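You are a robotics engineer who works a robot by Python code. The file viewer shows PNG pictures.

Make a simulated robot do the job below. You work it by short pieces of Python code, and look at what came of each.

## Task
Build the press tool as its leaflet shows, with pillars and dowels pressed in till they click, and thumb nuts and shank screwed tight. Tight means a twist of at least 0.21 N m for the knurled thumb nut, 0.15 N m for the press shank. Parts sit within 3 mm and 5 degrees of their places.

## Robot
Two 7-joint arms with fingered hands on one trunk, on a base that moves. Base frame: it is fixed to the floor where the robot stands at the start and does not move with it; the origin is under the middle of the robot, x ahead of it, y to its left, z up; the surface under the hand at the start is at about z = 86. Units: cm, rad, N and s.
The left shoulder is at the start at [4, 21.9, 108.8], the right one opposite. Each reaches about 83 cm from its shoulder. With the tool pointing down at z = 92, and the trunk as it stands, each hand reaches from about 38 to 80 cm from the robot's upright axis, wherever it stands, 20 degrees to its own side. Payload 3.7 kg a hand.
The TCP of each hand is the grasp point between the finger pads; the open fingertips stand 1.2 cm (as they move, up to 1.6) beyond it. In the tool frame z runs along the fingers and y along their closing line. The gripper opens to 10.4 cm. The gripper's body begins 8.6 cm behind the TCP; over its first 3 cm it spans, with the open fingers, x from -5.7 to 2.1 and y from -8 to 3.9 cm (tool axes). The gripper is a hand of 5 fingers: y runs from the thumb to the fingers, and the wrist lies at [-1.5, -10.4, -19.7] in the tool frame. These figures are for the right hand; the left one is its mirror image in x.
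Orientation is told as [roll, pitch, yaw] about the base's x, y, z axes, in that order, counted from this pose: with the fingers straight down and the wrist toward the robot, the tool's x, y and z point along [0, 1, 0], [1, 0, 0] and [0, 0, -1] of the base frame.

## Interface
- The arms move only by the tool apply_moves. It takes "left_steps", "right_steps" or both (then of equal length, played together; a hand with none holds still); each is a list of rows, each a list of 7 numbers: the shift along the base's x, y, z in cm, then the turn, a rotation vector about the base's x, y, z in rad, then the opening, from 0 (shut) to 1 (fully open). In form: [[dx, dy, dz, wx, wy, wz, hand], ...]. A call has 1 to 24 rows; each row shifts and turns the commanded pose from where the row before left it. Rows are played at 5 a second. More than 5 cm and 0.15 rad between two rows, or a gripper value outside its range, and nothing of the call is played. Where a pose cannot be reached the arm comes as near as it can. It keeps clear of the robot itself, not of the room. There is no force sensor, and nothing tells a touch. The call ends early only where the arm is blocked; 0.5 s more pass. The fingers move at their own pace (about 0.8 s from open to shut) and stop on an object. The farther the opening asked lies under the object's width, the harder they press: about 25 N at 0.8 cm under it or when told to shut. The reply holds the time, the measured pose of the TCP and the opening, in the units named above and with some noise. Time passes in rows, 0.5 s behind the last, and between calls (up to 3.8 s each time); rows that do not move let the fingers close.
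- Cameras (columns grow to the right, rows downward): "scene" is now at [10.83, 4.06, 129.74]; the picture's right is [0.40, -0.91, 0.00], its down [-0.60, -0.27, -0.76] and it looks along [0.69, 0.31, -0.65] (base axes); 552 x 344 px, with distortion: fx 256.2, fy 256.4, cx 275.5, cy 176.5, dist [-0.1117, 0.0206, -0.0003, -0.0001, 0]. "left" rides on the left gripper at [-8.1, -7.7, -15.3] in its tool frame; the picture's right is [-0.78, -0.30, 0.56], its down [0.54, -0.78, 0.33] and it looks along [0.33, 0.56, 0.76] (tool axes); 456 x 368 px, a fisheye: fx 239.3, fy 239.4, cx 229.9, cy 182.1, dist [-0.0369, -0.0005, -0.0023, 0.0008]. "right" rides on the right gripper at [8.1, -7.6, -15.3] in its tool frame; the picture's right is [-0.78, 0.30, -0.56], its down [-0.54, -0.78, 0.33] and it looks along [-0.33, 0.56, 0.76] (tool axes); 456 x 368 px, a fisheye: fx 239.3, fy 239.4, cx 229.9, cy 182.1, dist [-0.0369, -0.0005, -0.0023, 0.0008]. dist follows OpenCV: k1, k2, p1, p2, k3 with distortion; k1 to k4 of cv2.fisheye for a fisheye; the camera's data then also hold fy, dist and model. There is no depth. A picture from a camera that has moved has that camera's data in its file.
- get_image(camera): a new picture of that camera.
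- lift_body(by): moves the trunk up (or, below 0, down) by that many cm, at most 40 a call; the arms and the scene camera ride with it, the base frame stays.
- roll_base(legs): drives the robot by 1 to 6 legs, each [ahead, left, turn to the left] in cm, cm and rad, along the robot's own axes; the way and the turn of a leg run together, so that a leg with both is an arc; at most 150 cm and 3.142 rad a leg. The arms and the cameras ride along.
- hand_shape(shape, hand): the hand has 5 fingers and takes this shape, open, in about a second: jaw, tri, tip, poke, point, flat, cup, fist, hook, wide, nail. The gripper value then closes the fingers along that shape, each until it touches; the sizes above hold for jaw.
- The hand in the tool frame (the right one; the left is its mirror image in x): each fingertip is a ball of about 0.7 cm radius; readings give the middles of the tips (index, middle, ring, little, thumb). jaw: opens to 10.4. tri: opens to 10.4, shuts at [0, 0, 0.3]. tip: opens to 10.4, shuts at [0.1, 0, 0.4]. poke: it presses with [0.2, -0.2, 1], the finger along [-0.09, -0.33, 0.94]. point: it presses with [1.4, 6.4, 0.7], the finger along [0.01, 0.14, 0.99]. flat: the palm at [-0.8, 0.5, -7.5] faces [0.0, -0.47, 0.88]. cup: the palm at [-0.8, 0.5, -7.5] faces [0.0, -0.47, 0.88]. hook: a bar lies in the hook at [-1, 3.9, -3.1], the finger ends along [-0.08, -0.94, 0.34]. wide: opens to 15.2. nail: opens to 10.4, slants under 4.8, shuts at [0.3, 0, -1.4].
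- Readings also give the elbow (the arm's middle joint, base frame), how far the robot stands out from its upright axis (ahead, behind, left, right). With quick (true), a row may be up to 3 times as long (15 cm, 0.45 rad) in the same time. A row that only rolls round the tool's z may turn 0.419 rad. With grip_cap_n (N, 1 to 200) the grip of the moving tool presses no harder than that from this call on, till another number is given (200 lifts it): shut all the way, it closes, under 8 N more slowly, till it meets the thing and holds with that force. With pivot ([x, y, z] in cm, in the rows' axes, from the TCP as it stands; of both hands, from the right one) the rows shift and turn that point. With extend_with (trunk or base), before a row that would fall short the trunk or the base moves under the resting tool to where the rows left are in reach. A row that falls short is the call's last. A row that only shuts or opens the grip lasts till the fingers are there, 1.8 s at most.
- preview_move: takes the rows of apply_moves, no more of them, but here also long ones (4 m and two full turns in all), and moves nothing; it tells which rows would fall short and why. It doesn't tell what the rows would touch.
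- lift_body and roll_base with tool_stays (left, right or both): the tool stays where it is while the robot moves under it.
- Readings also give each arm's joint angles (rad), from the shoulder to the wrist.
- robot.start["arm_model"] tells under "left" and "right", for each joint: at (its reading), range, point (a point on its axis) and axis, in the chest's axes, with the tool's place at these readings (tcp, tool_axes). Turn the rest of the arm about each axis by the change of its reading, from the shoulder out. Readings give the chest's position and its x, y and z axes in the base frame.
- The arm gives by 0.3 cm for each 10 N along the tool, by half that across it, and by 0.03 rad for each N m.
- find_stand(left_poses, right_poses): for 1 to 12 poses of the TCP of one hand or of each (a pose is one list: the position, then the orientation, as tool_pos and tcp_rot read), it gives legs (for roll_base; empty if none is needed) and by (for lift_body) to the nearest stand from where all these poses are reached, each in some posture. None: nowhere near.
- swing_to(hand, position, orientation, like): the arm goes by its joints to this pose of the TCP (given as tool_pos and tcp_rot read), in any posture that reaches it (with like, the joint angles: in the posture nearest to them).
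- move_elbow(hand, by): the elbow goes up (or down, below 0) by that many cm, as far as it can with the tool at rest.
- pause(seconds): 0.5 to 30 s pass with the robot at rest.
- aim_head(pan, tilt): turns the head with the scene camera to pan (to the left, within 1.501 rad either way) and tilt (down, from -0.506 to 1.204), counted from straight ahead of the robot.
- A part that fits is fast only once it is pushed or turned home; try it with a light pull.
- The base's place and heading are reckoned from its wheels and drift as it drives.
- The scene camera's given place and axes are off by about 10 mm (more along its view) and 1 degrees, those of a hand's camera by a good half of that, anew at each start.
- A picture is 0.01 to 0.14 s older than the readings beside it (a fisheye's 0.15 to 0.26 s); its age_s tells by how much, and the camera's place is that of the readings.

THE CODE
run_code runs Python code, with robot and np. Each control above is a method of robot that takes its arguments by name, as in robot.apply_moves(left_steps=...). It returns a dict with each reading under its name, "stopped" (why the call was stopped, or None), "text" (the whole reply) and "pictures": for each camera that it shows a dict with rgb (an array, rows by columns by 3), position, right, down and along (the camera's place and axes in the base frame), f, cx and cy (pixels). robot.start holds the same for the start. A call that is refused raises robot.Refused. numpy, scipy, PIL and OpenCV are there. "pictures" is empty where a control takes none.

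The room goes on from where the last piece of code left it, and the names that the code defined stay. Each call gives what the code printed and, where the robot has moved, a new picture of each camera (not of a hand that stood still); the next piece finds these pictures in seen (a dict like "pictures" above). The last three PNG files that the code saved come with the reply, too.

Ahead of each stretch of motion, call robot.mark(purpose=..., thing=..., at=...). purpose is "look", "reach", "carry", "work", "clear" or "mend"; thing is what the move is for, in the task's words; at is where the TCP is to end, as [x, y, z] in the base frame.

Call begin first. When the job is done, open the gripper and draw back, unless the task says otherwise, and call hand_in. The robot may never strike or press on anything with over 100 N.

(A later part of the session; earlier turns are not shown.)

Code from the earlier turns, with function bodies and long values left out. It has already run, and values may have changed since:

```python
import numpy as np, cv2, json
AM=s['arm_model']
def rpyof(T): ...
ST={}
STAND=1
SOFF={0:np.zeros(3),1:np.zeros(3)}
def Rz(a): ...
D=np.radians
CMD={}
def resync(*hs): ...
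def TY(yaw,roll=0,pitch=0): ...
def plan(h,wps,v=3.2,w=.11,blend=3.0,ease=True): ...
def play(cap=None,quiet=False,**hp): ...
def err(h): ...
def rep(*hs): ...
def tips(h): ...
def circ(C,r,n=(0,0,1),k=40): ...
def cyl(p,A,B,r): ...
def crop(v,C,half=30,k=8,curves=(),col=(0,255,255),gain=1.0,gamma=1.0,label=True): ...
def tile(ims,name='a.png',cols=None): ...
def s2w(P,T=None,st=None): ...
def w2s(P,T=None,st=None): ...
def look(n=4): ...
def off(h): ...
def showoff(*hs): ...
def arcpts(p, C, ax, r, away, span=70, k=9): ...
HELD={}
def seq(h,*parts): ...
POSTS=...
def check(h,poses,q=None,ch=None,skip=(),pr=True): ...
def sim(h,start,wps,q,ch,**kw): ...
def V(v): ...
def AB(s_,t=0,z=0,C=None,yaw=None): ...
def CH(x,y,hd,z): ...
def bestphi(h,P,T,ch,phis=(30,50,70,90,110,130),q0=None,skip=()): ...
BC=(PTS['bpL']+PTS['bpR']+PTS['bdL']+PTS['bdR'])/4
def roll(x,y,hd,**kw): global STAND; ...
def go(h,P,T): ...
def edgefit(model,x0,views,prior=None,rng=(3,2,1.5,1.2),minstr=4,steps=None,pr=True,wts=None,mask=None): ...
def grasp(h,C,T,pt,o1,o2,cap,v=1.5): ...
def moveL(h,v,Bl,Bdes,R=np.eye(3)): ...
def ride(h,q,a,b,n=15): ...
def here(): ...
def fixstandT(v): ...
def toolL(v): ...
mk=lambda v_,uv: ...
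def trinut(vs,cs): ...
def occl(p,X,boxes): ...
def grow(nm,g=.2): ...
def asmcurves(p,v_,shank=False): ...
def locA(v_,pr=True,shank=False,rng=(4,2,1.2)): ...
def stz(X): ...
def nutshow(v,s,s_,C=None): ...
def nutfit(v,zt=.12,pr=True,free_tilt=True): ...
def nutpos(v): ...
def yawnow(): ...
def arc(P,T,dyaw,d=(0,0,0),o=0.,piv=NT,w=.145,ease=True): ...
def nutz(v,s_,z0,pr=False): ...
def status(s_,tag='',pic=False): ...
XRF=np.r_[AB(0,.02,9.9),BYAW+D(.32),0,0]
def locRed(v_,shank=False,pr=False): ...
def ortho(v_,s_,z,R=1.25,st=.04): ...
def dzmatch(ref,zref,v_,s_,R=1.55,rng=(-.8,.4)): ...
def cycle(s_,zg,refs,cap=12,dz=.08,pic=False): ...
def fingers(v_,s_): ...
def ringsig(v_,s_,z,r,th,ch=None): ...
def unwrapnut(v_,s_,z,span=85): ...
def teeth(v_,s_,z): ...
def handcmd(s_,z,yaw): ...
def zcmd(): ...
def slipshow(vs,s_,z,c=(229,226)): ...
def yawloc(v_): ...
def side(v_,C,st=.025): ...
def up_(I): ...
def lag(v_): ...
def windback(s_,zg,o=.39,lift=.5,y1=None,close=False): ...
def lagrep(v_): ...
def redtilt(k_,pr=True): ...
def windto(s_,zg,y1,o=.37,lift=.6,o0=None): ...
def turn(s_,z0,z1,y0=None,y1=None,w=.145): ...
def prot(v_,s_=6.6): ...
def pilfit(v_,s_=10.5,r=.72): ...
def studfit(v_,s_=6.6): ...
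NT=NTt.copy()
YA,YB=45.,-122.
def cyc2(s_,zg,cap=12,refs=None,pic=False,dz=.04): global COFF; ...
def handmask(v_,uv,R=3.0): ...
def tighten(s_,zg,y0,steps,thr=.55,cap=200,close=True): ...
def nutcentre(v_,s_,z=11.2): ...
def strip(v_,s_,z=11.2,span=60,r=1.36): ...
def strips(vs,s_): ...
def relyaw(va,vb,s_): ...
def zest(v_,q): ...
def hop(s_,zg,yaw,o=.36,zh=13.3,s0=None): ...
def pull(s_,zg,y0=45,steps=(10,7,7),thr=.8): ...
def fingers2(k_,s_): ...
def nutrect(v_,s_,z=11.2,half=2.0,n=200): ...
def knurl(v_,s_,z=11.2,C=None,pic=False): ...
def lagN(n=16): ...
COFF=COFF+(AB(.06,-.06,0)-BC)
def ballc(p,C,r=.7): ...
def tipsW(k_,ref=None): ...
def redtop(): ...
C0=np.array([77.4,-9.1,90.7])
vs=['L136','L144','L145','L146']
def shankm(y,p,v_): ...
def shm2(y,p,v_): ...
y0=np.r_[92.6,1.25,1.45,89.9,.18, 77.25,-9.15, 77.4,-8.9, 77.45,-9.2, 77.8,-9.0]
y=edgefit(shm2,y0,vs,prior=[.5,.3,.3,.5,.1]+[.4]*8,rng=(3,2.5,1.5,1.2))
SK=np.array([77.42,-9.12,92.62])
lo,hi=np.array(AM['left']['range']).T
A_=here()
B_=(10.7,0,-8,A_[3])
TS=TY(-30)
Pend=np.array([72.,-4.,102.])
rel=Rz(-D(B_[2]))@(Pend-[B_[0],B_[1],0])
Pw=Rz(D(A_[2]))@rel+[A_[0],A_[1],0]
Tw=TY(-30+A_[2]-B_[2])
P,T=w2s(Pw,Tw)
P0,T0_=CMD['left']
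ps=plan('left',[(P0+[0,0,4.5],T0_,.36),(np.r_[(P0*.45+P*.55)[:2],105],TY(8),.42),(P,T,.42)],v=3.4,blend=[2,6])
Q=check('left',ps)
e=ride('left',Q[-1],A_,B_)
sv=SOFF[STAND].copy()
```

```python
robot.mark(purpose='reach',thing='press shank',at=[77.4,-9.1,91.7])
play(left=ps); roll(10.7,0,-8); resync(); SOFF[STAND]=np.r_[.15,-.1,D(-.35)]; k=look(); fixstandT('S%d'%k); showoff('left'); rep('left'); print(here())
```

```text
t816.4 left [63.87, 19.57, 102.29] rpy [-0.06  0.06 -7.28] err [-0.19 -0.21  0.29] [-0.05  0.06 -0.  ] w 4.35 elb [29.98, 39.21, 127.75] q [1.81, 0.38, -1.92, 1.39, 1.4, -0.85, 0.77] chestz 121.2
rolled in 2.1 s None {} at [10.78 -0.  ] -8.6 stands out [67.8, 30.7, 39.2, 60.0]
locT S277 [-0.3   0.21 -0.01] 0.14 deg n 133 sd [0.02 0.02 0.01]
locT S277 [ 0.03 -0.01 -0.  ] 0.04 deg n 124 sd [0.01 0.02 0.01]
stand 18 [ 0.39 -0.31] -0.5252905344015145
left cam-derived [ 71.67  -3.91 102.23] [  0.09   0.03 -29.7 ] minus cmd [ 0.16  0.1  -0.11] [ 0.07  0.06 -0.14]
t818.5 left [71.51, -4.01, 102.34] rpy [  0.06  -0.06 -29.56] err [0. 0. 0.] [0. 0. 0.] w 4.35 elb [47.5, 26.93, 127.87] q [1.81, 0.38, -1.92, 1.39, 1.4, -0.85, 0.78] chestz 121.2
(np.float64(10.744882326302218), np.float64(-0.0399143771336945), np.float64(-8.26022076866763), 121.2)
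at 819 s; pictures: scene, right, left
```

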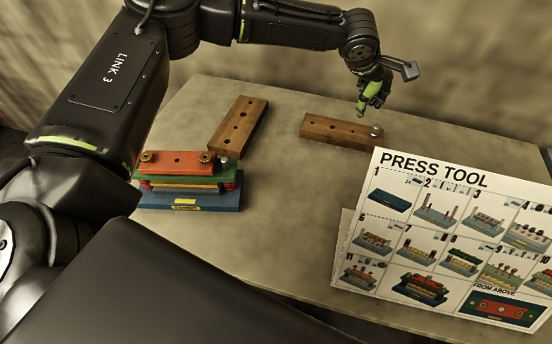

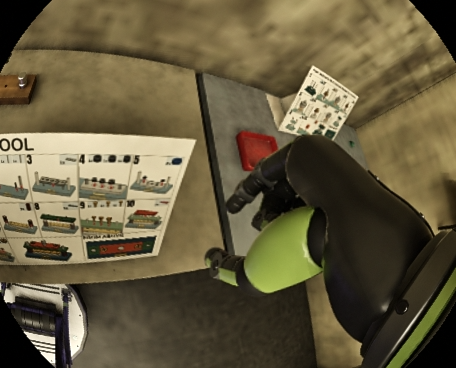

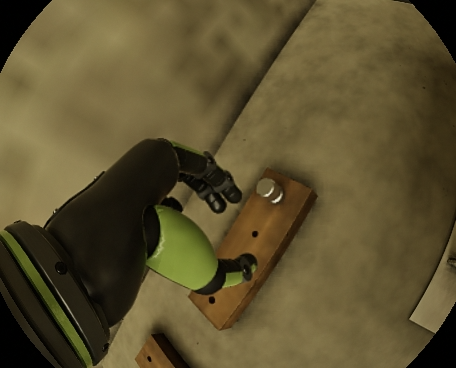

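```python
SD=np.array([1.28,1.31,2.69,.17])   # body r, collar r, top-to-collar, chamfer
def skfit(v_,C0,pr=True,rng=(4,2.5,1.5,1.2)):
    m=lambda y,p,vv:shankm(np.r_[y[:3],SD[0],SD[1],y[2]-SD[2],SD[3]],p,vv)
    y=edgefit(m,C0,[v_],prior=[.4,.4,.1],rng=rng,mask=mk,pr=pr); return y,(lambda p:m(y,p,v_))
v='L277'; y,cv=skfit(v,SK); print(y)
P,Tc=go('left',np.r_[y[:2],95.2],TS); ps=plan('left',[(P+[-1,1,3],Tc,.42),(P,Tc,.42)],v=3.2,blend=[3]); ps+=ps[-1:]; check('left',ps,skip=('shank',)); play(left=ps); k=look(); showoff('left'); v2='L%d'%k
y2,cv2_=skfit(v2,y); print(y2)
tile([crop(v,C0,(26,30),7,cv,gamma=.6),crop(v2,C0,(34,34),7,cv2_,gamma=.6)])
```

```text
edgefit L277 n61 med0.17 sd [0.023, 0.014, 0.039]
[77.7  -9.05 92.57]
left 7 rows; clear: leaf 10.3(cam,0) | margin 0.52 j2 | end q [ 1.59  0.11 -1.89  0.88  1.48 -0.75  0.52] phi 107 elb [ 49.  18. 121.] miss 0.0
t820.3 left [77.46, -8.63, 95.33] rpy [  0.06  -0.06 -29.56] err [ 0.01 -0.04  0.02] [ 0.09 -0.01 -0.23] w 4.35 elb [48.63, 18.8, 121.09] q [1.58, 0.11, -1.86, 0.87, 1.46, -0.76, 0.51] chestz 121.2
left cam-derived [77.54 -8.63 95.16] [ -0.01   0.05 -29.61] minus cmd [ 0.09 -0.04 -0.15] [ 0.09  0.11 -0.27]
edgefit L278 n60 med0.21 sd [0.018, 0.011, 0.035]
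[77.59 -9.15 92.55]
at 820 s; pictures: scene, left, a.png
```

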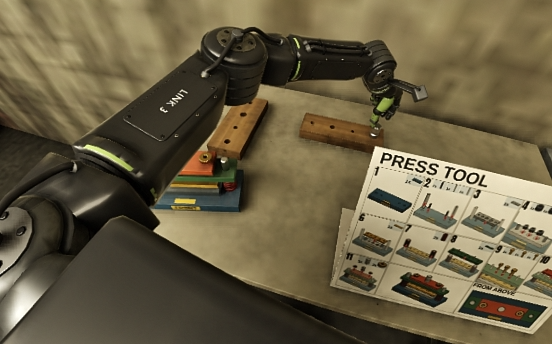

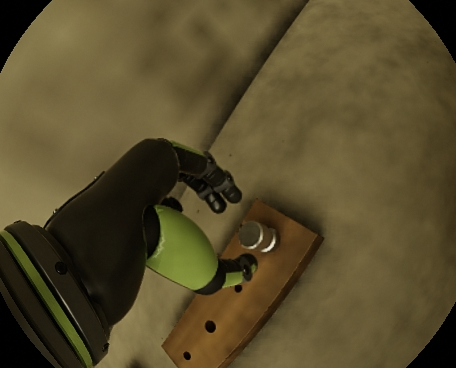

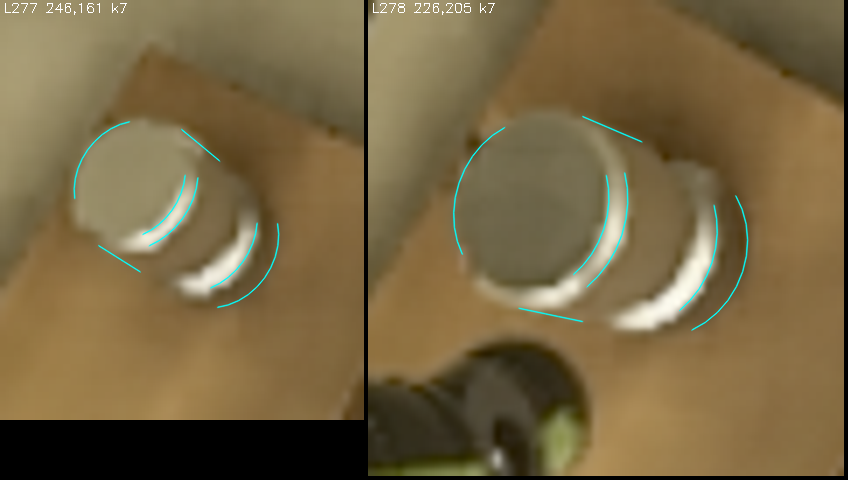

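```python
SKT=np.array([0.0,0.0,-.68])
vs_=grasp('left',y2,TS,SKT,.40,.36,15); v3=vs_[0]
def skT(v_,pr=True,T0=None):
    """shank top (tool xy) and tilt, at fixed tool z"""
    P,T=toolL(v_); z=SKT[2]
    def m(y,p,vv):
        C=P+T@np.r_[y[:2],y[4]]; ax=T@np.r_[y[2:4],-1.]; ax/=np.linalg.norm(ax); d=p['position']-C; d-=ax*(d@ax); D_=np.linalg.norm(d); d/=D_; sd=np.cross(ax,d); rb,rc,zc,ch=SD
        out=[arcpts(p,C,ax,rb-ch,-d,60,13),arcpts(p,C,ax,rb-ch,d,35,9),arcpts(p,C-ax*ch,ax,rb,d,35,9),arcpts(p,C-ax*(zc+ch*.7),ax,rc,d,35,9),arcpts(p,C-ax*3.92,ax,rc,d,45,11)]; m.c=out; return out
    y=edgefit(m,np.r_[SKT[:2],0,0,z] if T0 is None else T0,[v_],prior=[.25,.25,.04,.04,.1],rng=(3,2,1.5,1.2),mask=mk,pr=False); cs=m(y,V(v_),v_)
    if pr: print('shank top in tool',y[[0,1,4]].round(2),'tilt',np.degrees(y[2:4]).round(1),'n',(edgefit.tg[v_][2]>0).sum())
    return y,cs
ys,cs=skT(v3); tile([crop(v3,y2-[0,0,1.5],(40,36),7,cs,gamma=.6),crop(v3,y2-[0,0,1.5],(40,36),7,gamma=.6),crop(vs_[2],y2-[0,0,1.5],(16,18),12,gamma=.6)])
```

```text
t822.8 left [77.54, -8.49, 91.97] rpy [  0.06   0.   -29.11] err [ 0.12  0.06 -0.05] [0.14 0.08 0.1 ] w 1.82 elb [48.84, 18.1, 119.4] q [1.54, 0.1, -1.92, 0.84, 1.46, -0.7, 0.53] chestz 120.9
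left tri [[-0.89, 1.42, 0.36], [0.86, 1.41, 0.32], [2.43, -0.69, -5.73], [3.61, -0.81, -6.35], [-0.04, -1.86, 0.3]]
left cam-derived [77.56 -8.35 91.83] [  0.12   0.13 -29.14] minus cmd [ 0.14  0.2  -0.19] [0.25 0.17 0.07]
shank top in tool [ 0.01 -0.03 -0.67] tilt [0.2 0. ] n 42
at 823 s; pictures: scene, left, a.png
```

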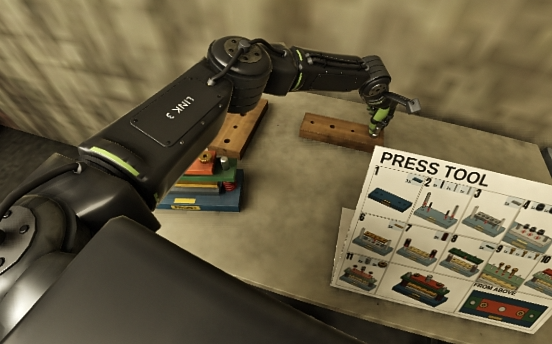

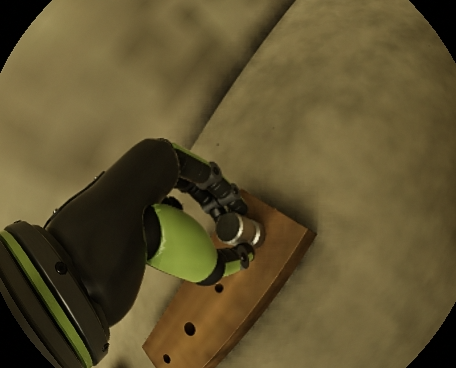

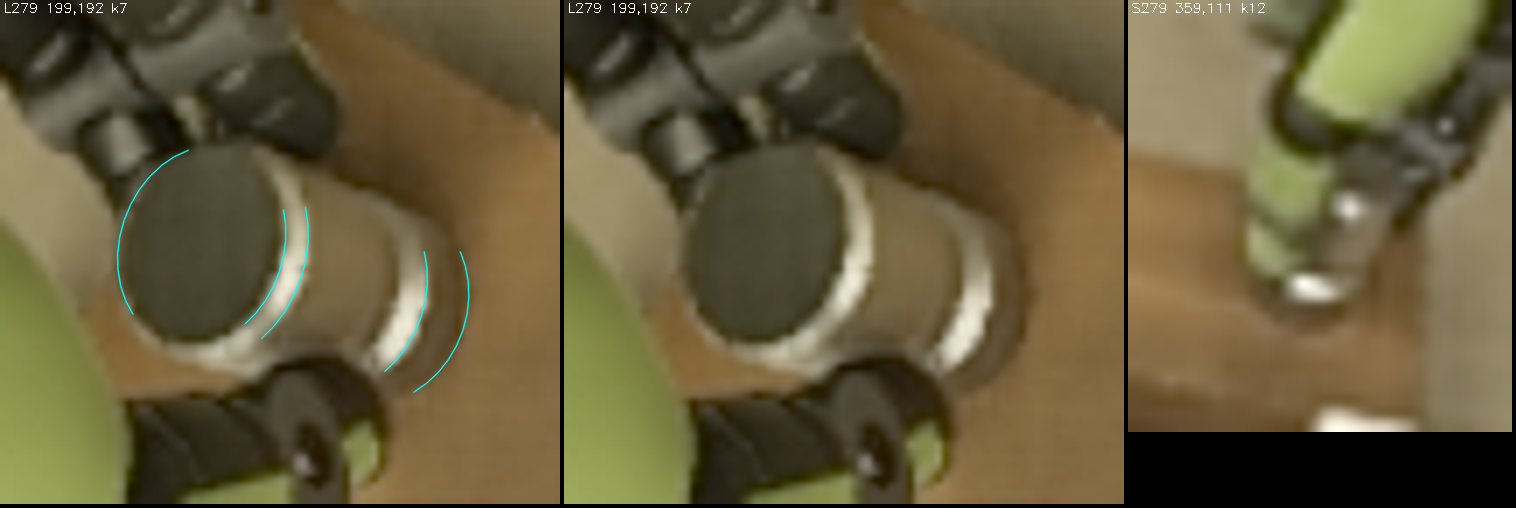

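```python
robot.mark(purpose='carry',thing='press shank',at=[float(a) for a in AB(0,0,14.5)])
A_=here(); B_=(6,0,14,A_[3]); Pend=AB(1.5,2,18.3); rel=Rz(-D(B_[2]))@(Pend-[B_[0],B_[1],0]); Pw=Rz(D(A_[2]))@rel+[A_[0],A_[1],0]; Tw=TY(35+A_[2]-B_[2]); print(Pw)
P,T=w2s(Pw,Tw); P0,T0_=CMD['left']; e=off('left')[0]*[1,1,0]*.5
ps=[(P0+e*min(1,z*2)+[0,0,z],T0_,0.) for z in(.15,.6,1.3,2.2)]
ps=seq('left',ps,([(P0+[0,0,6],T0_,0.),(np.r_[(P0*.5+P*.5)[:2]+[2,2],104],TY(-12),0.),(P,T,0.)],dict(v=3.0,w=.1,blend=[3,6])))
POSTS.pop('shank'); Q=check('left',ps); e=ride('left',Q[-1],A_,B_); ride('right',ST['right_joint angles'],A_,B_)
play(left=ps); k=look(); v='L%d'%k; tips('left'); ys,cs=skT(v); Pl,Tl=toolL(v); Cc=Pl+Tl@[0,0,1.8]
tile([crop(v,Cc,(40,36),7,cs,gamma=.6),crop('S%d'%k,Cc,(18,22),12,gamma=.6)])
```

```text
[ 61.65  13.74 106.72]
left 17 rows; clear: leaf 11.2(fore,0) | margin 0.45 j4 | end q [ 2.13  0.81 -2.06  2.06  1.21 -1.34  1.64] phi 110 elb [ 40.  40. 133.] miss 0.0
ride left  end [ 48.32  32.43 106.8 ] yaw 35
ride right  end [ 44.66 -28.33 124.98] yaw -11
t826.6 left [61.32, 14.38, 106.8] rpy [-0.17 -0.11 13.12] err [-0.03  0.23  0.08] [-0.14 -0.15 -0.14] w 1.71 elb [40.13, 40.24, 132.7] q [2.12, 0.82, -2.05, 2.07, 1.2, -1.34, 1.65] chestz 121.28
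left tri [[-0.89, 1.42, 0.36], [0.91, 1.28, 0.32], [2.49, -0.48, -6.53], [3.67, -0.62, -7.09], [0.06, -1.86, 0.31]]
shank top in tool [-0.03  0.07 -0.71] tilt [-1.2  0.4] n 43
at 827 s; pictures: scene, left, a.png
```

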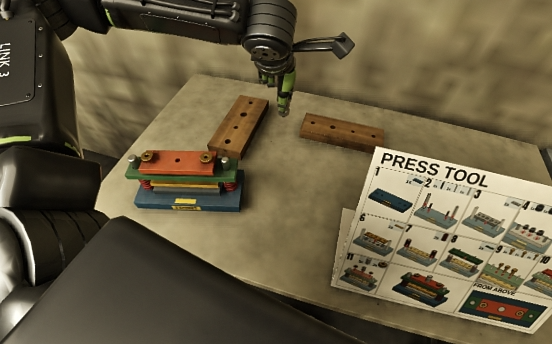

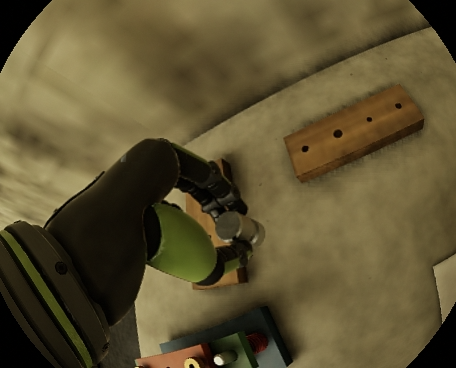

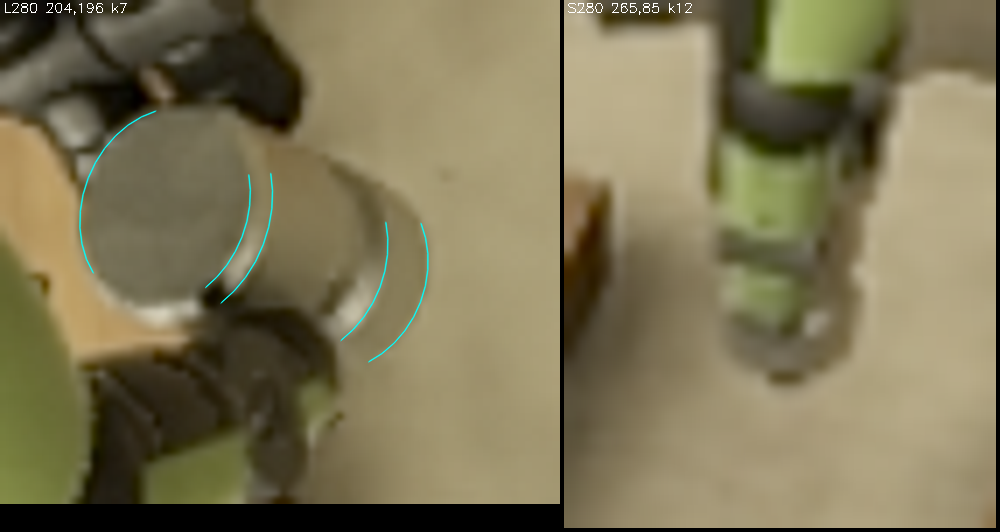

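```python
SKY=ys.copy()
roll(6,0,14); resync(); SOFF[STAND]=np.r_[.6,-.5,D(-.85)]; k=look(); fixstandT('S%d'%k); showoff('left'); rep('left'); print(here())
v='L%d'%k; s='S%d'%k; locA(v); locA(s); ys,cs=skT(v,T0=SKY); Pl,Tl=toolL(v); Cc=Pl+Tl@[0,0,1.8]; print(stz(Pl))
tile([crop(v,Cc,(40,36),7,cs,gamma=.6),crop(s,Cc,(18,22),12,gamma=.6)])
```

```text
rolled in 2.1 s None {} at [5.52 0.2 ] 14.4 stands out [53.5, 30.7, 51.0, 59.9]
locT S281 [-0.04  0.   -0.01] 0.11 deg n 137 sd [0.02 0.02 0.01]
locT S281 [ 0.03  0.   -0.  ] -0.03 deg n 135 sd [0.02 0.02 0.01]
stand 19 [ 0.6  -0.51] -0.9319566041147926
left cam-derived [ 47.12  32.9  106.65] [-0.11 -0.02 35.81] minus cmd [-0.03  0.18 -0.  ] [ 0.02  0.07 -0.  ]
t828.7 left [47.15, 32.72, 106.65] rpy [-0.17 -0.06 35.81] err [0. 0. 0.] [0. 0. 0.] w 1.69 elb [17.34, 48.31, 132.33] q [2.12, 0.82, -2.05, 2.07, 1.2, -1.34, 1.65] chestz 121.06
(np.float64(5.551507471333608), np.float64(0.31583746831118376), np.float64(14.022241848799693), 121.06)
locA L281 [0.04 0.08 0.15] -0.12 deg n 125 sd [0.01 0.01 0.03]
locA S281 [ 0.09  0.08 -0.14] -0.06 deg n 173 sd [0.04 0.04 0.06]
shank top in tool [ 0.    0.1  -0.72] tilt [-0.5  1. ] n 43
[ 1.17  2.03 18.07]
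at 829 s; pictures: scene, right, left, a.png
```

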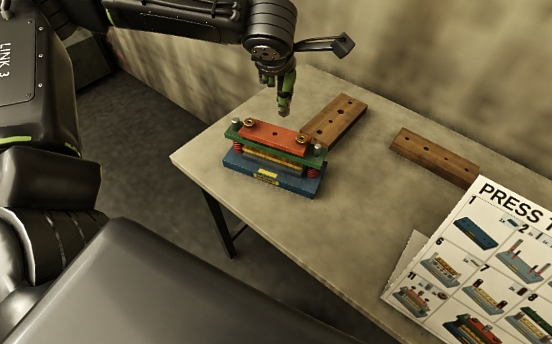

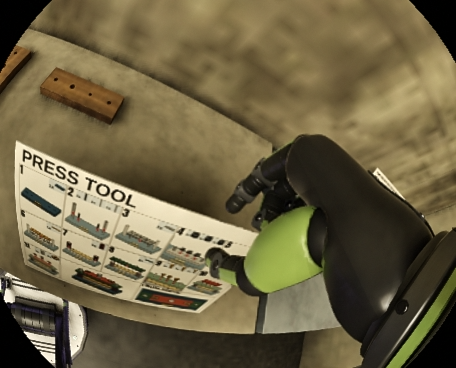

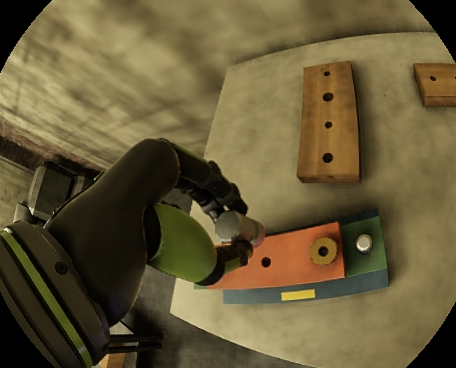

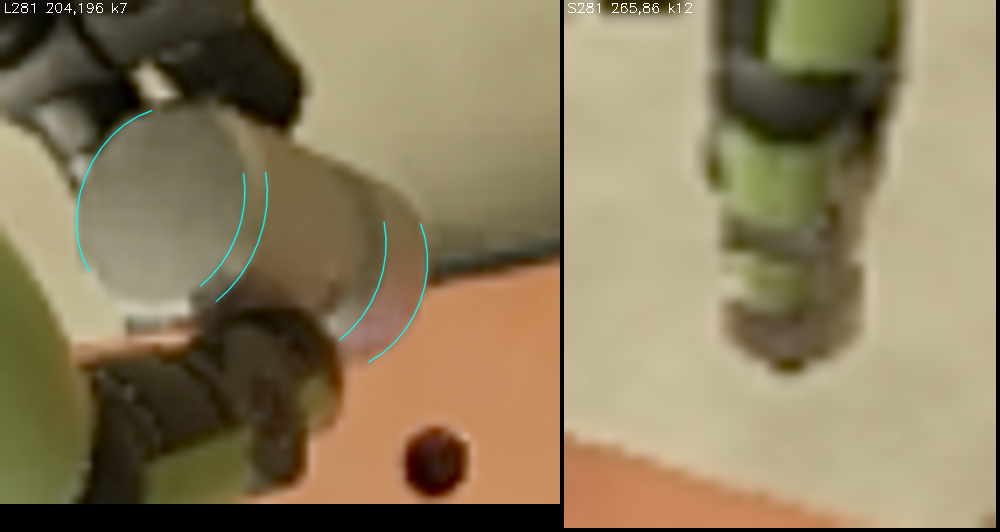

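```python
locRed(v,pr=True); print()
h=edgefit(lambda y,p,vv:[circ(np.r_[y[:2],XRF[2]],y[2])[:-1]],np.r_[XRF[:2],.55],[v],prior=[.3,.3,.2],rng=(3,2,1.2)); HS=np.r_[h[:2],XRF[2]]; print('hole',stz(HS),h[2],'XRF',stz(XRF[:3]),np.degrees(XRF[3:]))
def skpts(y): ax=np.r_[y[2:4],-1.]; ax/=np.linalg.norm(ax); top=np.r_[y[:2],y[4]]; return top,top-ax*3.92,top-ax*4.92
SKY=(SKY+ys)/2; top,bot,tip=skpts(SKY); print(top,bot,tip)
def skcurves(v_,y):
    Pl,Tl=toolL(v_); a,b,c=[Pl+Tl@q for q in skpts(y)]; return lambda p:cyl(p,a,b,1.3)+[(q,(255,255,0)) for q in cyl(p,b,c,.48)]+[(circ(HS,.55),(255,0,255))]
tile([crop(s,Cc,(14,18),16,skcurves(v,SKY),gamma=.6),crop(s,Cc,(14,18),16,gamma=.6)],'b.png')
T=TY(45); P,Tc=moveL('left',v,Pl+Tl@tip,HS+[0,0,.8],T@Tl.T); P0=CMD['left'][0]
ps=plan('left',[(P+[0,0,1.2],Tc,0.),(P,Tc,0.)],v=1.5,blend=[1.]); ps+=ps[-1:]*2; check('left',ps); play(left=ps); k=look(); v='L%d'%k; s='S%d'%k
locRed(v,shank=True,pr=True); locRed(s,shank=True,pr=True); print(); ys,cs=skT(v,T0=SKY); Pl,Tl=toolL(v); print('tip',stz(Pl+Tl@tip),'rpy',np.degrees(rpyof(Tl))); Cc=Pl+Tl@[0,0,3]
tile([crop(v,Cc,(40,36),7,skcurves(v,SKY),gamma=.6),crop(s,Cc,(14,18),14,skcurves(v,SKY),gamma=.6),crop(s,Cc,(14,18),14,gamma=.6)])
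```

```text
L281 red shift [-0.01 -0.04] -0.07 [0.01 0.01] dz 0.15 
edgefit L281 n39 med0.09 sd [0.009, 0.01, 0.007]
hole [0.   0.02 9.9 ] 0.5615404204365493 XRF [-0.    0.02  9.9 ] [16.63  0.    0.  ]
[-0.02  0.08 -0.72] [0.04 0.03 3.2 ] [0.06 0.02 4.2 ]
left 7 rows; clear: leaf 23.6(cam,5) | margin 0.38 j4 | end q [ 2.07  0.8  -2.09  2.13  1.15 -1.43  1.89] phi 111 elb [ 18.  48. 131.] miss 0.0
t830.1 left [44.91, 33.26, 103.5] rpy [ 0.    0.06 45.55] err [-0.    0.07  0.02] [-0.02  0.11 -0.27] w 1.69 elb [18.16, 48.52, 131.38] q [2.06, 0.81, -2.08, 2.14, 1.14, -1.44, 1.88] chestz 121.06
L282 red shift [-0.15 -0.04] -0.03 [0.01 0.02] dz 0.03 S282 red shift [-0.15 -0.  ] -0.03 [0.02 0.04] dz -0.16 
shank top in tool [-0.01  0.08 -0.75] tilt [-0.5  0.8] n 43
tip [ 0.13  0.02 10.65] rpy [ 0.15  0.2  44.7 ]
at 830 s; pictures: scene, left, b.png, a.png
```

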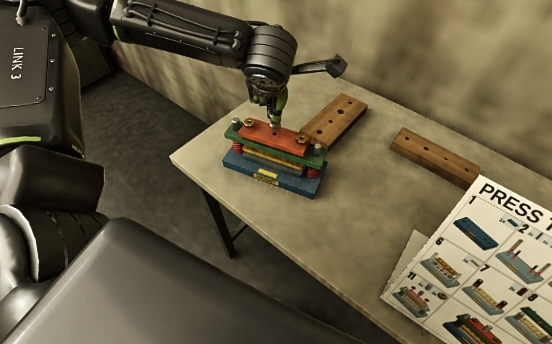

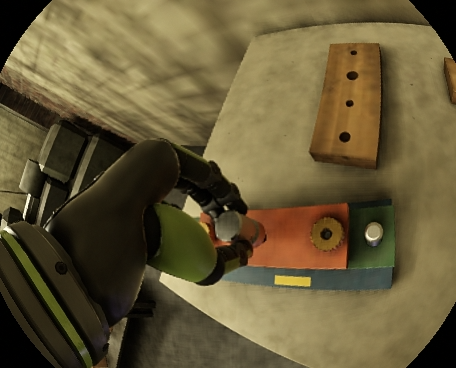

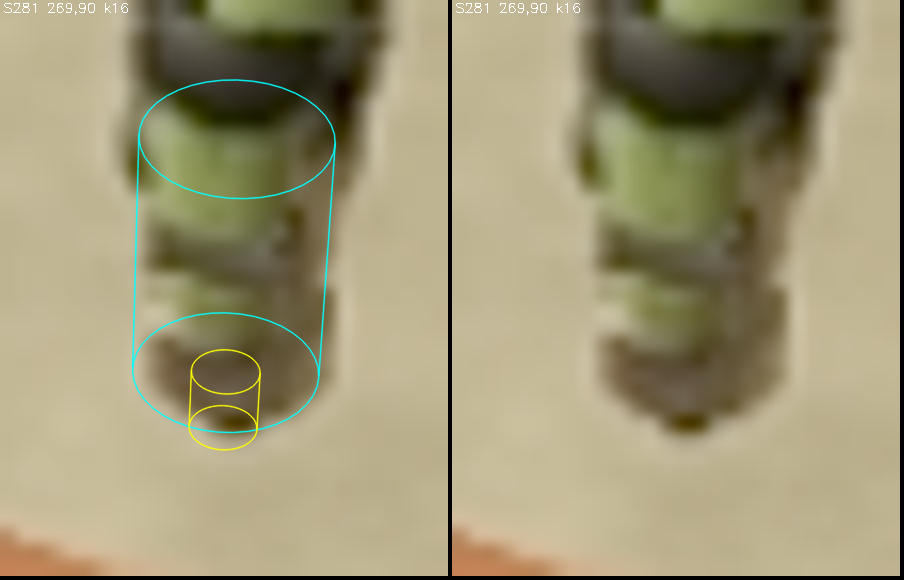

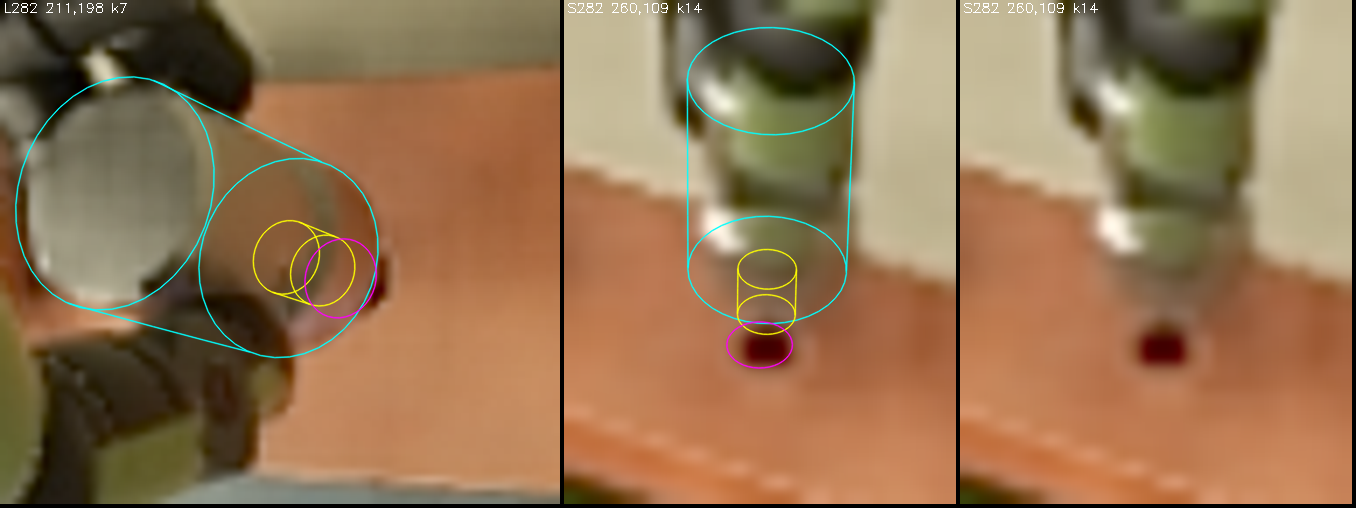

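```python
locA(v,shank=True); Pl,Tl=toolL(v); print('tip by locA',stz(Pl+Tl@tip))
NTnut=NT.copy(); COFFnut=COFF.copy(); NT=np.array([.03,.04,-.72]); PIT=0
P,T=CMD['left']; COFF=s2w(P+T@NT)-(Pl+Tl@NT); print('COFF',stz(BC+COFF),'zcmd',zcmd())
def skstat(tag='',pic=False,hole=True):
    k=look(); v='L%d'%k; s='S%d'%k; locA(v,pr=False,shank=True); Pl,Tl=toolL(v); y,cs=skT(v,pr=False,T0=SKY); tp,bt,_=skpts(y)
    # shank height from its place in the picture, taking it as upright on the hole's axis
    m=lambda z,p,vv:shankm(np.r_[HS[:2]+z[1:3],BC[2]+z[0],SD[0],SD[1],BC[2]+z[0]-SD[2],SD[3]],p,vv)[:4]
    z=edgefit(m,[stz(Pl+Tl@tp)[2],0,0],[v],prior=[1,.03,.03],rng=(3,2,1.2),mask=mk,pr=False)
    ft=np.array(ST['left_fingertips'])[[0,1,4]]; rd=ST['left_tool_pos'][2]-BC[2]-NT[2]
    print('%s %s t%.0f yaw %.0f lag %.2f hand %s zcmd %.2f rd %.2f | in tool %s tilt %s | top %.2f | w %.2f tips %s'%(tag,v,ST['t'],yawnow(),(lag(v)+np.degrees(err('left')[1][2]))/2,stz(Pl+Tl@NT).round(2),zcmd(),rd,y[[0,1,4]].round(2),np.degrees(y[2:4]).round(1),z[0],ST['left_grip_width'],ft.tolist()))
    SLOG.append((v,yawnow(),stz(Pl+Tl@NT),zcmd(),rd,z[0]))
    if pic:
        locA(s,pr=False,shank=True); Cc=AB(0,0,z[0]-2.2); cv=lambda p:cyl(p,HS*[1,1,0]+[0,0,BC[2]+z[0]],HS*[1,1,0]+[0,0,BC[2]+z[0]-3.92],1.3)+[(circ(HS,1.3),(255,0,255))]
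        tile([crop(v,Cc,(40,36),7,cv,gamma=.6),crop(s,Cc,(14,18),14,cv,gamma=.6),crop(s,Cc,(14,18),14,gamma=.6)])
    return v,s,stz(Pl+Tl@NT),z[0]
SLOG=[]; skstat('above')
robot.mark(purpose='work',thing='press shank',at=[float(a) for a in AB(0,0,13.1)])
ps=[handcmd(0,z,45)+(0.,) for z in(15.2,14.9,14.7,14.55,14.45,14.45,14.45)]; play(left=ps,quiet=True); r_=skstat('down',True)
```

```text
locA L282 [0.07 0.09 0.03] -0.02 deg n 94 sd [0.01 0.01 0.03]
tip by locA [-0.02 -0.02 10.65]
COFF [0.13 0.05 0.2 ] zcmd 15.573208215523891
above L283 t830 yaw 45 lag -0.25 hand [-0.01  0.03 15.56] zcmd 15.57 rd 15.80 | in tool [-0.01  0.08 -0.75] tilt [-0.5  0.8] | top 15.61 | w 1.69 tips [[-0.89, 1.42, 0.36], [0.81, 1.33, 0.34], [0.06, -1.86, 0.31]]
down L284 t832 yaw 45 lag 0.06 hand [-0.03  0.01 14.47] zcmd 14.45 rd 14.75 | in tool [-0.01  0.11 -0.74] tilt [-0.9  1.5] | top 14.56 | w 1.69 tips [[-0.89, 1.42, 0.36], [0.81, 1.33, 0.34], [0.06, -1.86, 0.31]]
at 832 s; pictures: scene, left, a.png
```

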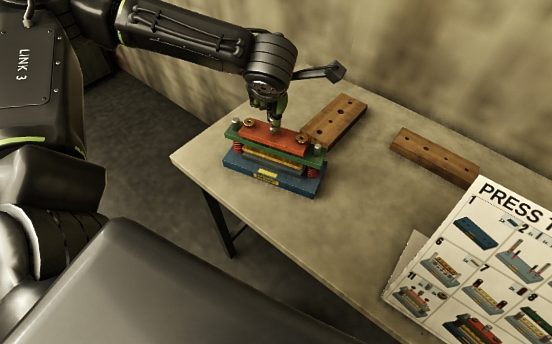

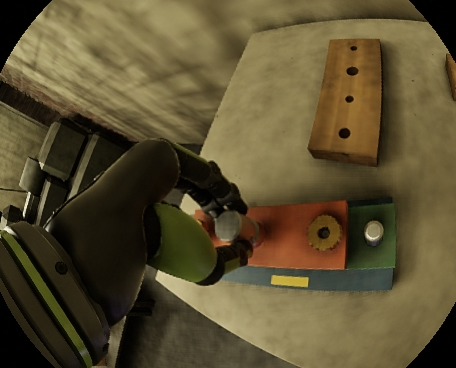

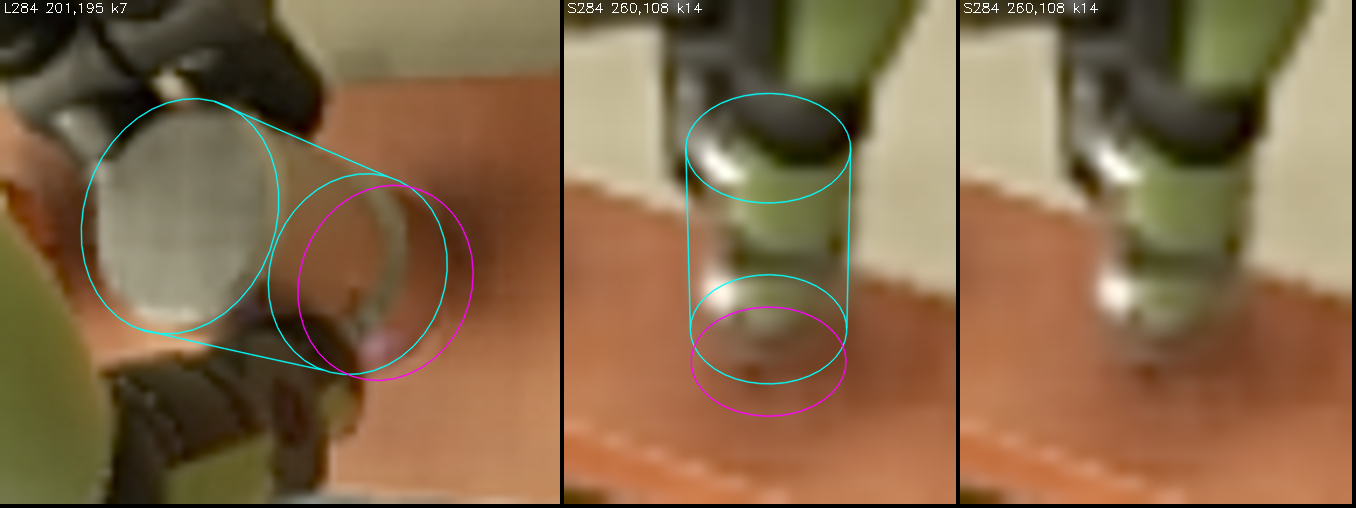

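```python
ps=[handcmd(0,z,45)+(0.,) for z in(14.35,14.25,14.2,14.2)]; play(left=ps,quiet=True); r_=skstat('press',True)
print(np.round(check('left',turn(0,14.2,14.15))[[0,-1]],2))
```

```text
press L285 t832 yaw 45 lag 0.15 hand [-0.    0.01 14.47] zcmd 14.20 rd 14.72 | in tool [-0.01  0.13 -0.75] tilt [-0.6  1.3] | top 14.55 | w 1.69 tips [[-0.89, 1.42, 0.36], [0.81, 1.33, 0.34], [-0.02, -1.77, 0.24]]
left 22 rows; clear: leaf 23.3(cam,0) | margin 0.34 j4 | end q [ 1.73  0.72 -1.82  1.27  2.35 -1.65 -1.86] phi 101 elb [ 23.  47. 125.] miss 0.0
[[ 2.03  0.83 -2.1   2.14  1.09 -1.39  1.84]
 [ 1.73  0.72 -1.82  1.27  2.35 -1.65 -1.86]]
at 833 s; pictures: scene, a.png
```

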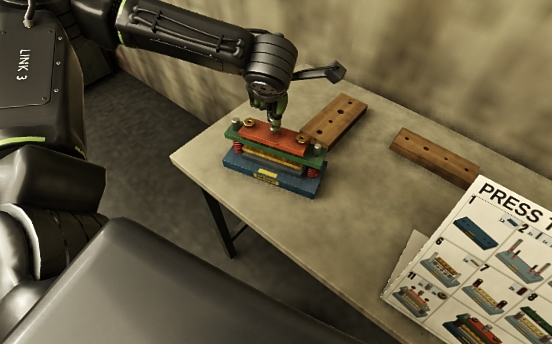

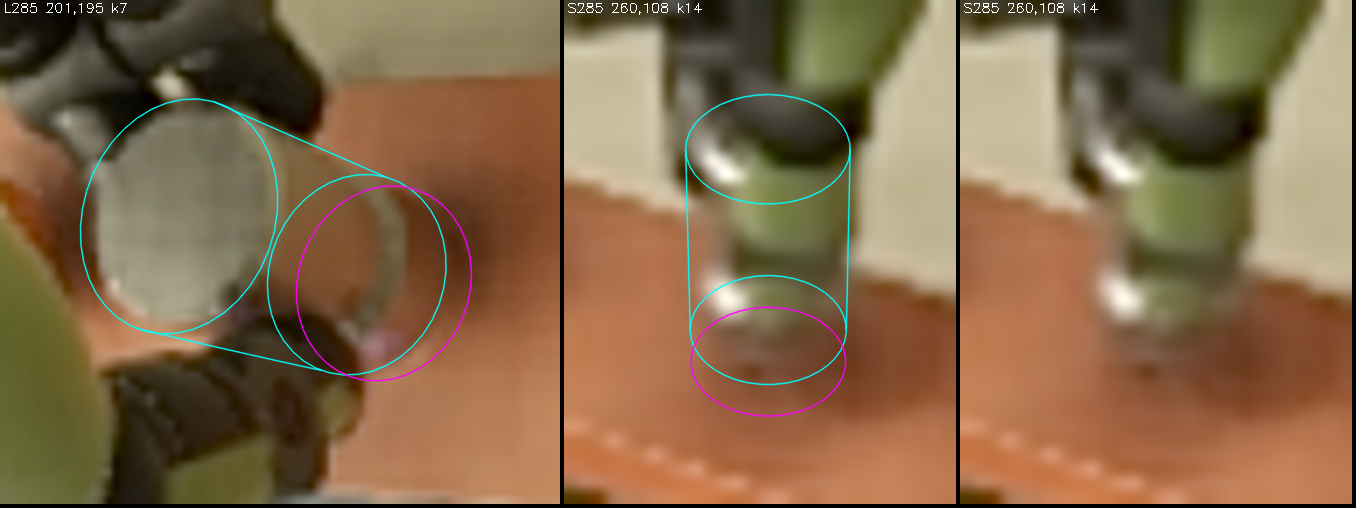

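```python
p2=turn(0,14.25,14.22); play(left=p2+p2[-1:],quiet=True); r_=skstat('end',True)
```

```text
end L286 t837 yaw -122 lag 0.08 hand [ 0.16  0.06 14.28] zcmd 14.22 rd 14.40 | in tool [-0.02  0.06 -0.75] tilt [-0.3  0.2] | top 14.49 | w 1.69 tips [[-0.89, 1.42, 0.36], [0.85, 1.31, 0.42], [-0.07, -1.7, 0.37]]
at 837 s; pictures: scene, left, a.png
```

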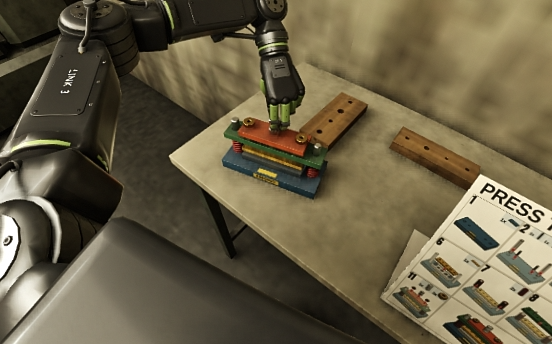

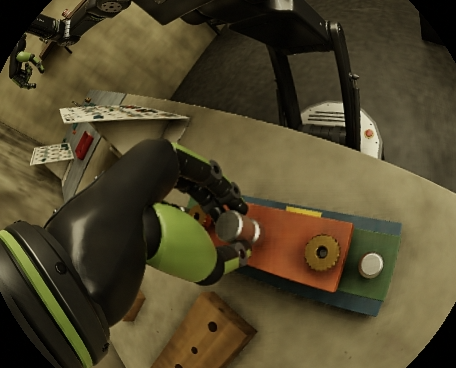

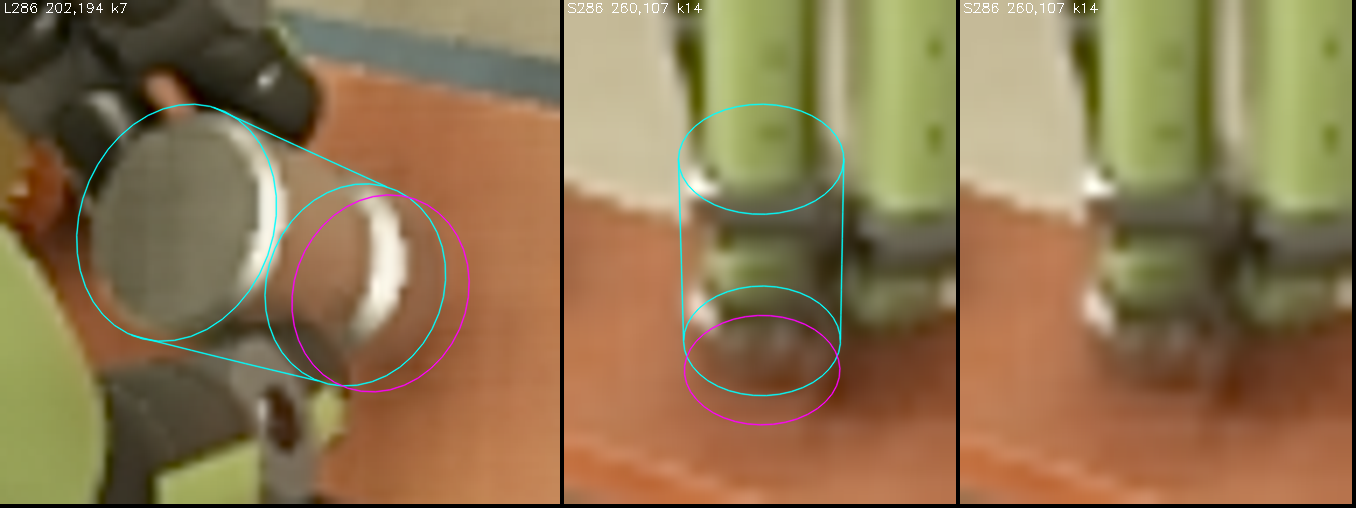

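```python
va=r_[0]; ps=[handcmd(0,z,YB)+(0.,) for z in(14.4,14.58,14.58,14.58)]; play(left=ps,quiet=True); r_=skstat('pull',True); print(relyaw(va,r_[0],0))
```

```text
pull L287 t838 yaw -122 lag -0.23 hand [ 0.2   0.02 14.3 ] zcmd 14.58 rd 14.61 | in tool [-0.04  0.02 -0.79] tilt [-0.  -0.5] | top 14.55 | w 1.66 tips [[-0.89, 1.42, 0.36], [0.85, 1.31, 0.42], [0.05, -1.79, 0.33]]
hand turned -0.66 deg (sd 0.03, n 52), moved [-0.    0.01  0.03]
at 838 s; pictures: scene, a.png
```

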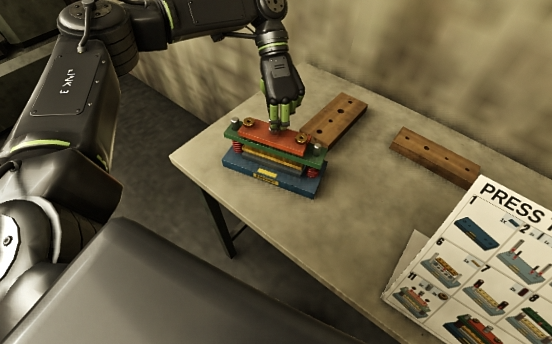

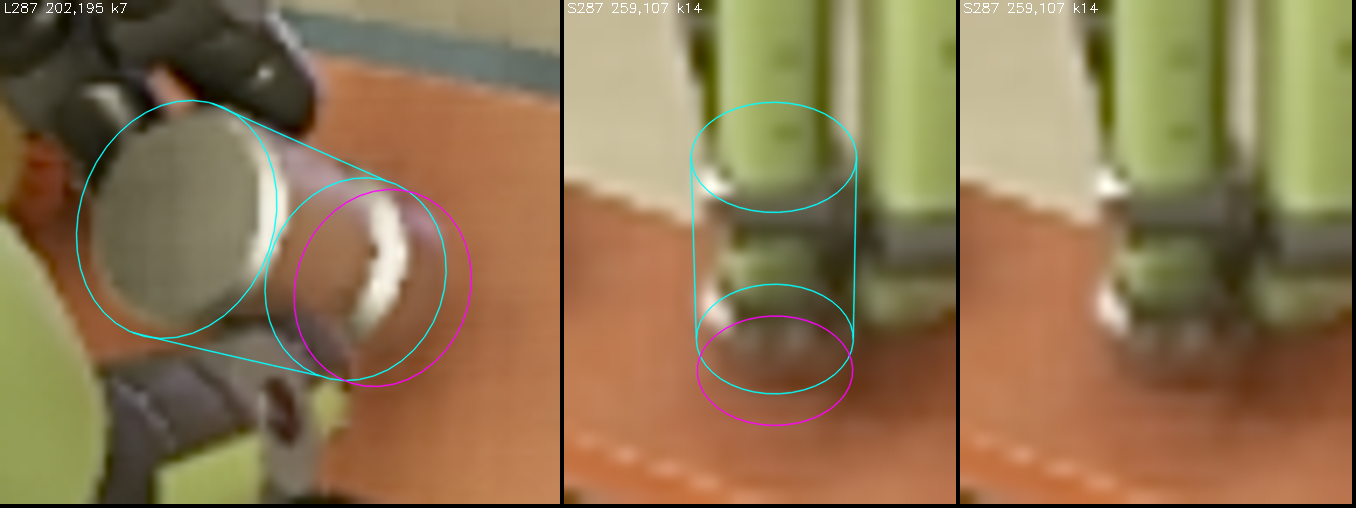

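```python
def skcyc(zg,dz=.06,cap=12,y1=None,pic=False):
    y1=YB if y1 is None else y1
    ps=windto(0,zg,YA,o=.36,lift=0.); ps=ps[:-1]+[handcmd(0,zg,YA)+(0.,)]*2
    play(left=ps,cap=cap,quiet=True); a=skstat('grip')
    p2=turn(0,zg,zg-dz,YA,y1); play(left=p2+p2[-1:],quiet=True); b=skstat('end ',pic); return a,b
COFF=COFF+(AB(-.03,-.02,0)-BC)
a,b=skcyc(14.38); a,b=skcyc(14.32,pic=True)
```

```text
grip L288 t846 yaw 45 lag 0.06 hand [ 0.02  0.01 14.43] zcmd 14.38 rd 14.63 | in tool [ 0.13  0.08 -0.72] tilt [-0.1 -0.8] | top 14.51 | w 1.75 tips [[-0.93, 1.55, 0.44], [0.95, 1.46, 0.39], [0.02, -1.57, 0.29]]
end  L289 t851 yaw -122 lag 0.10 hand [-0.03 -0.14 14.32] zcmd 14.32 rd 14.56 | in tool [ 0.14  0.06 -0.71] tilt [-0.1 -0.6] | top 14.37 | w 1.63 tips [[-0.84, 1.43, 0.5], [1.02, 1.49, 0.35], [0.1, -1.7, 0.18]]
grip L290 t858 yaw 45 lag -0.13 hand [-0.02 -0.03 14.42] zcmd 14.32 rd 14.67 | in tool [ 0.03  0.07 -0.7 ] tilt [-0.6 -0.7] | top 14.42 | w 1.66 tips [[-0.91, 1.5, 0.45], [0.91, 1.56, 0.45], [0.01, -1.67, 0.31]]
end  L291 t864 yaw -122 lag 0.21 hand [-0.04 -0.04 14.6 ] zcmd 14.26 rd 14.59 | in tool [ 0.07  0.03 -0.7 ] tilt [-0.5  0.4] | top 14.54 | w 1.58 tips [[-0.91, 1.5, 0.45], [0.91, 1.56, 0.45], [0.14, -1.63, 0.3]]
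at 864 s; pictures: scene, a.png
```

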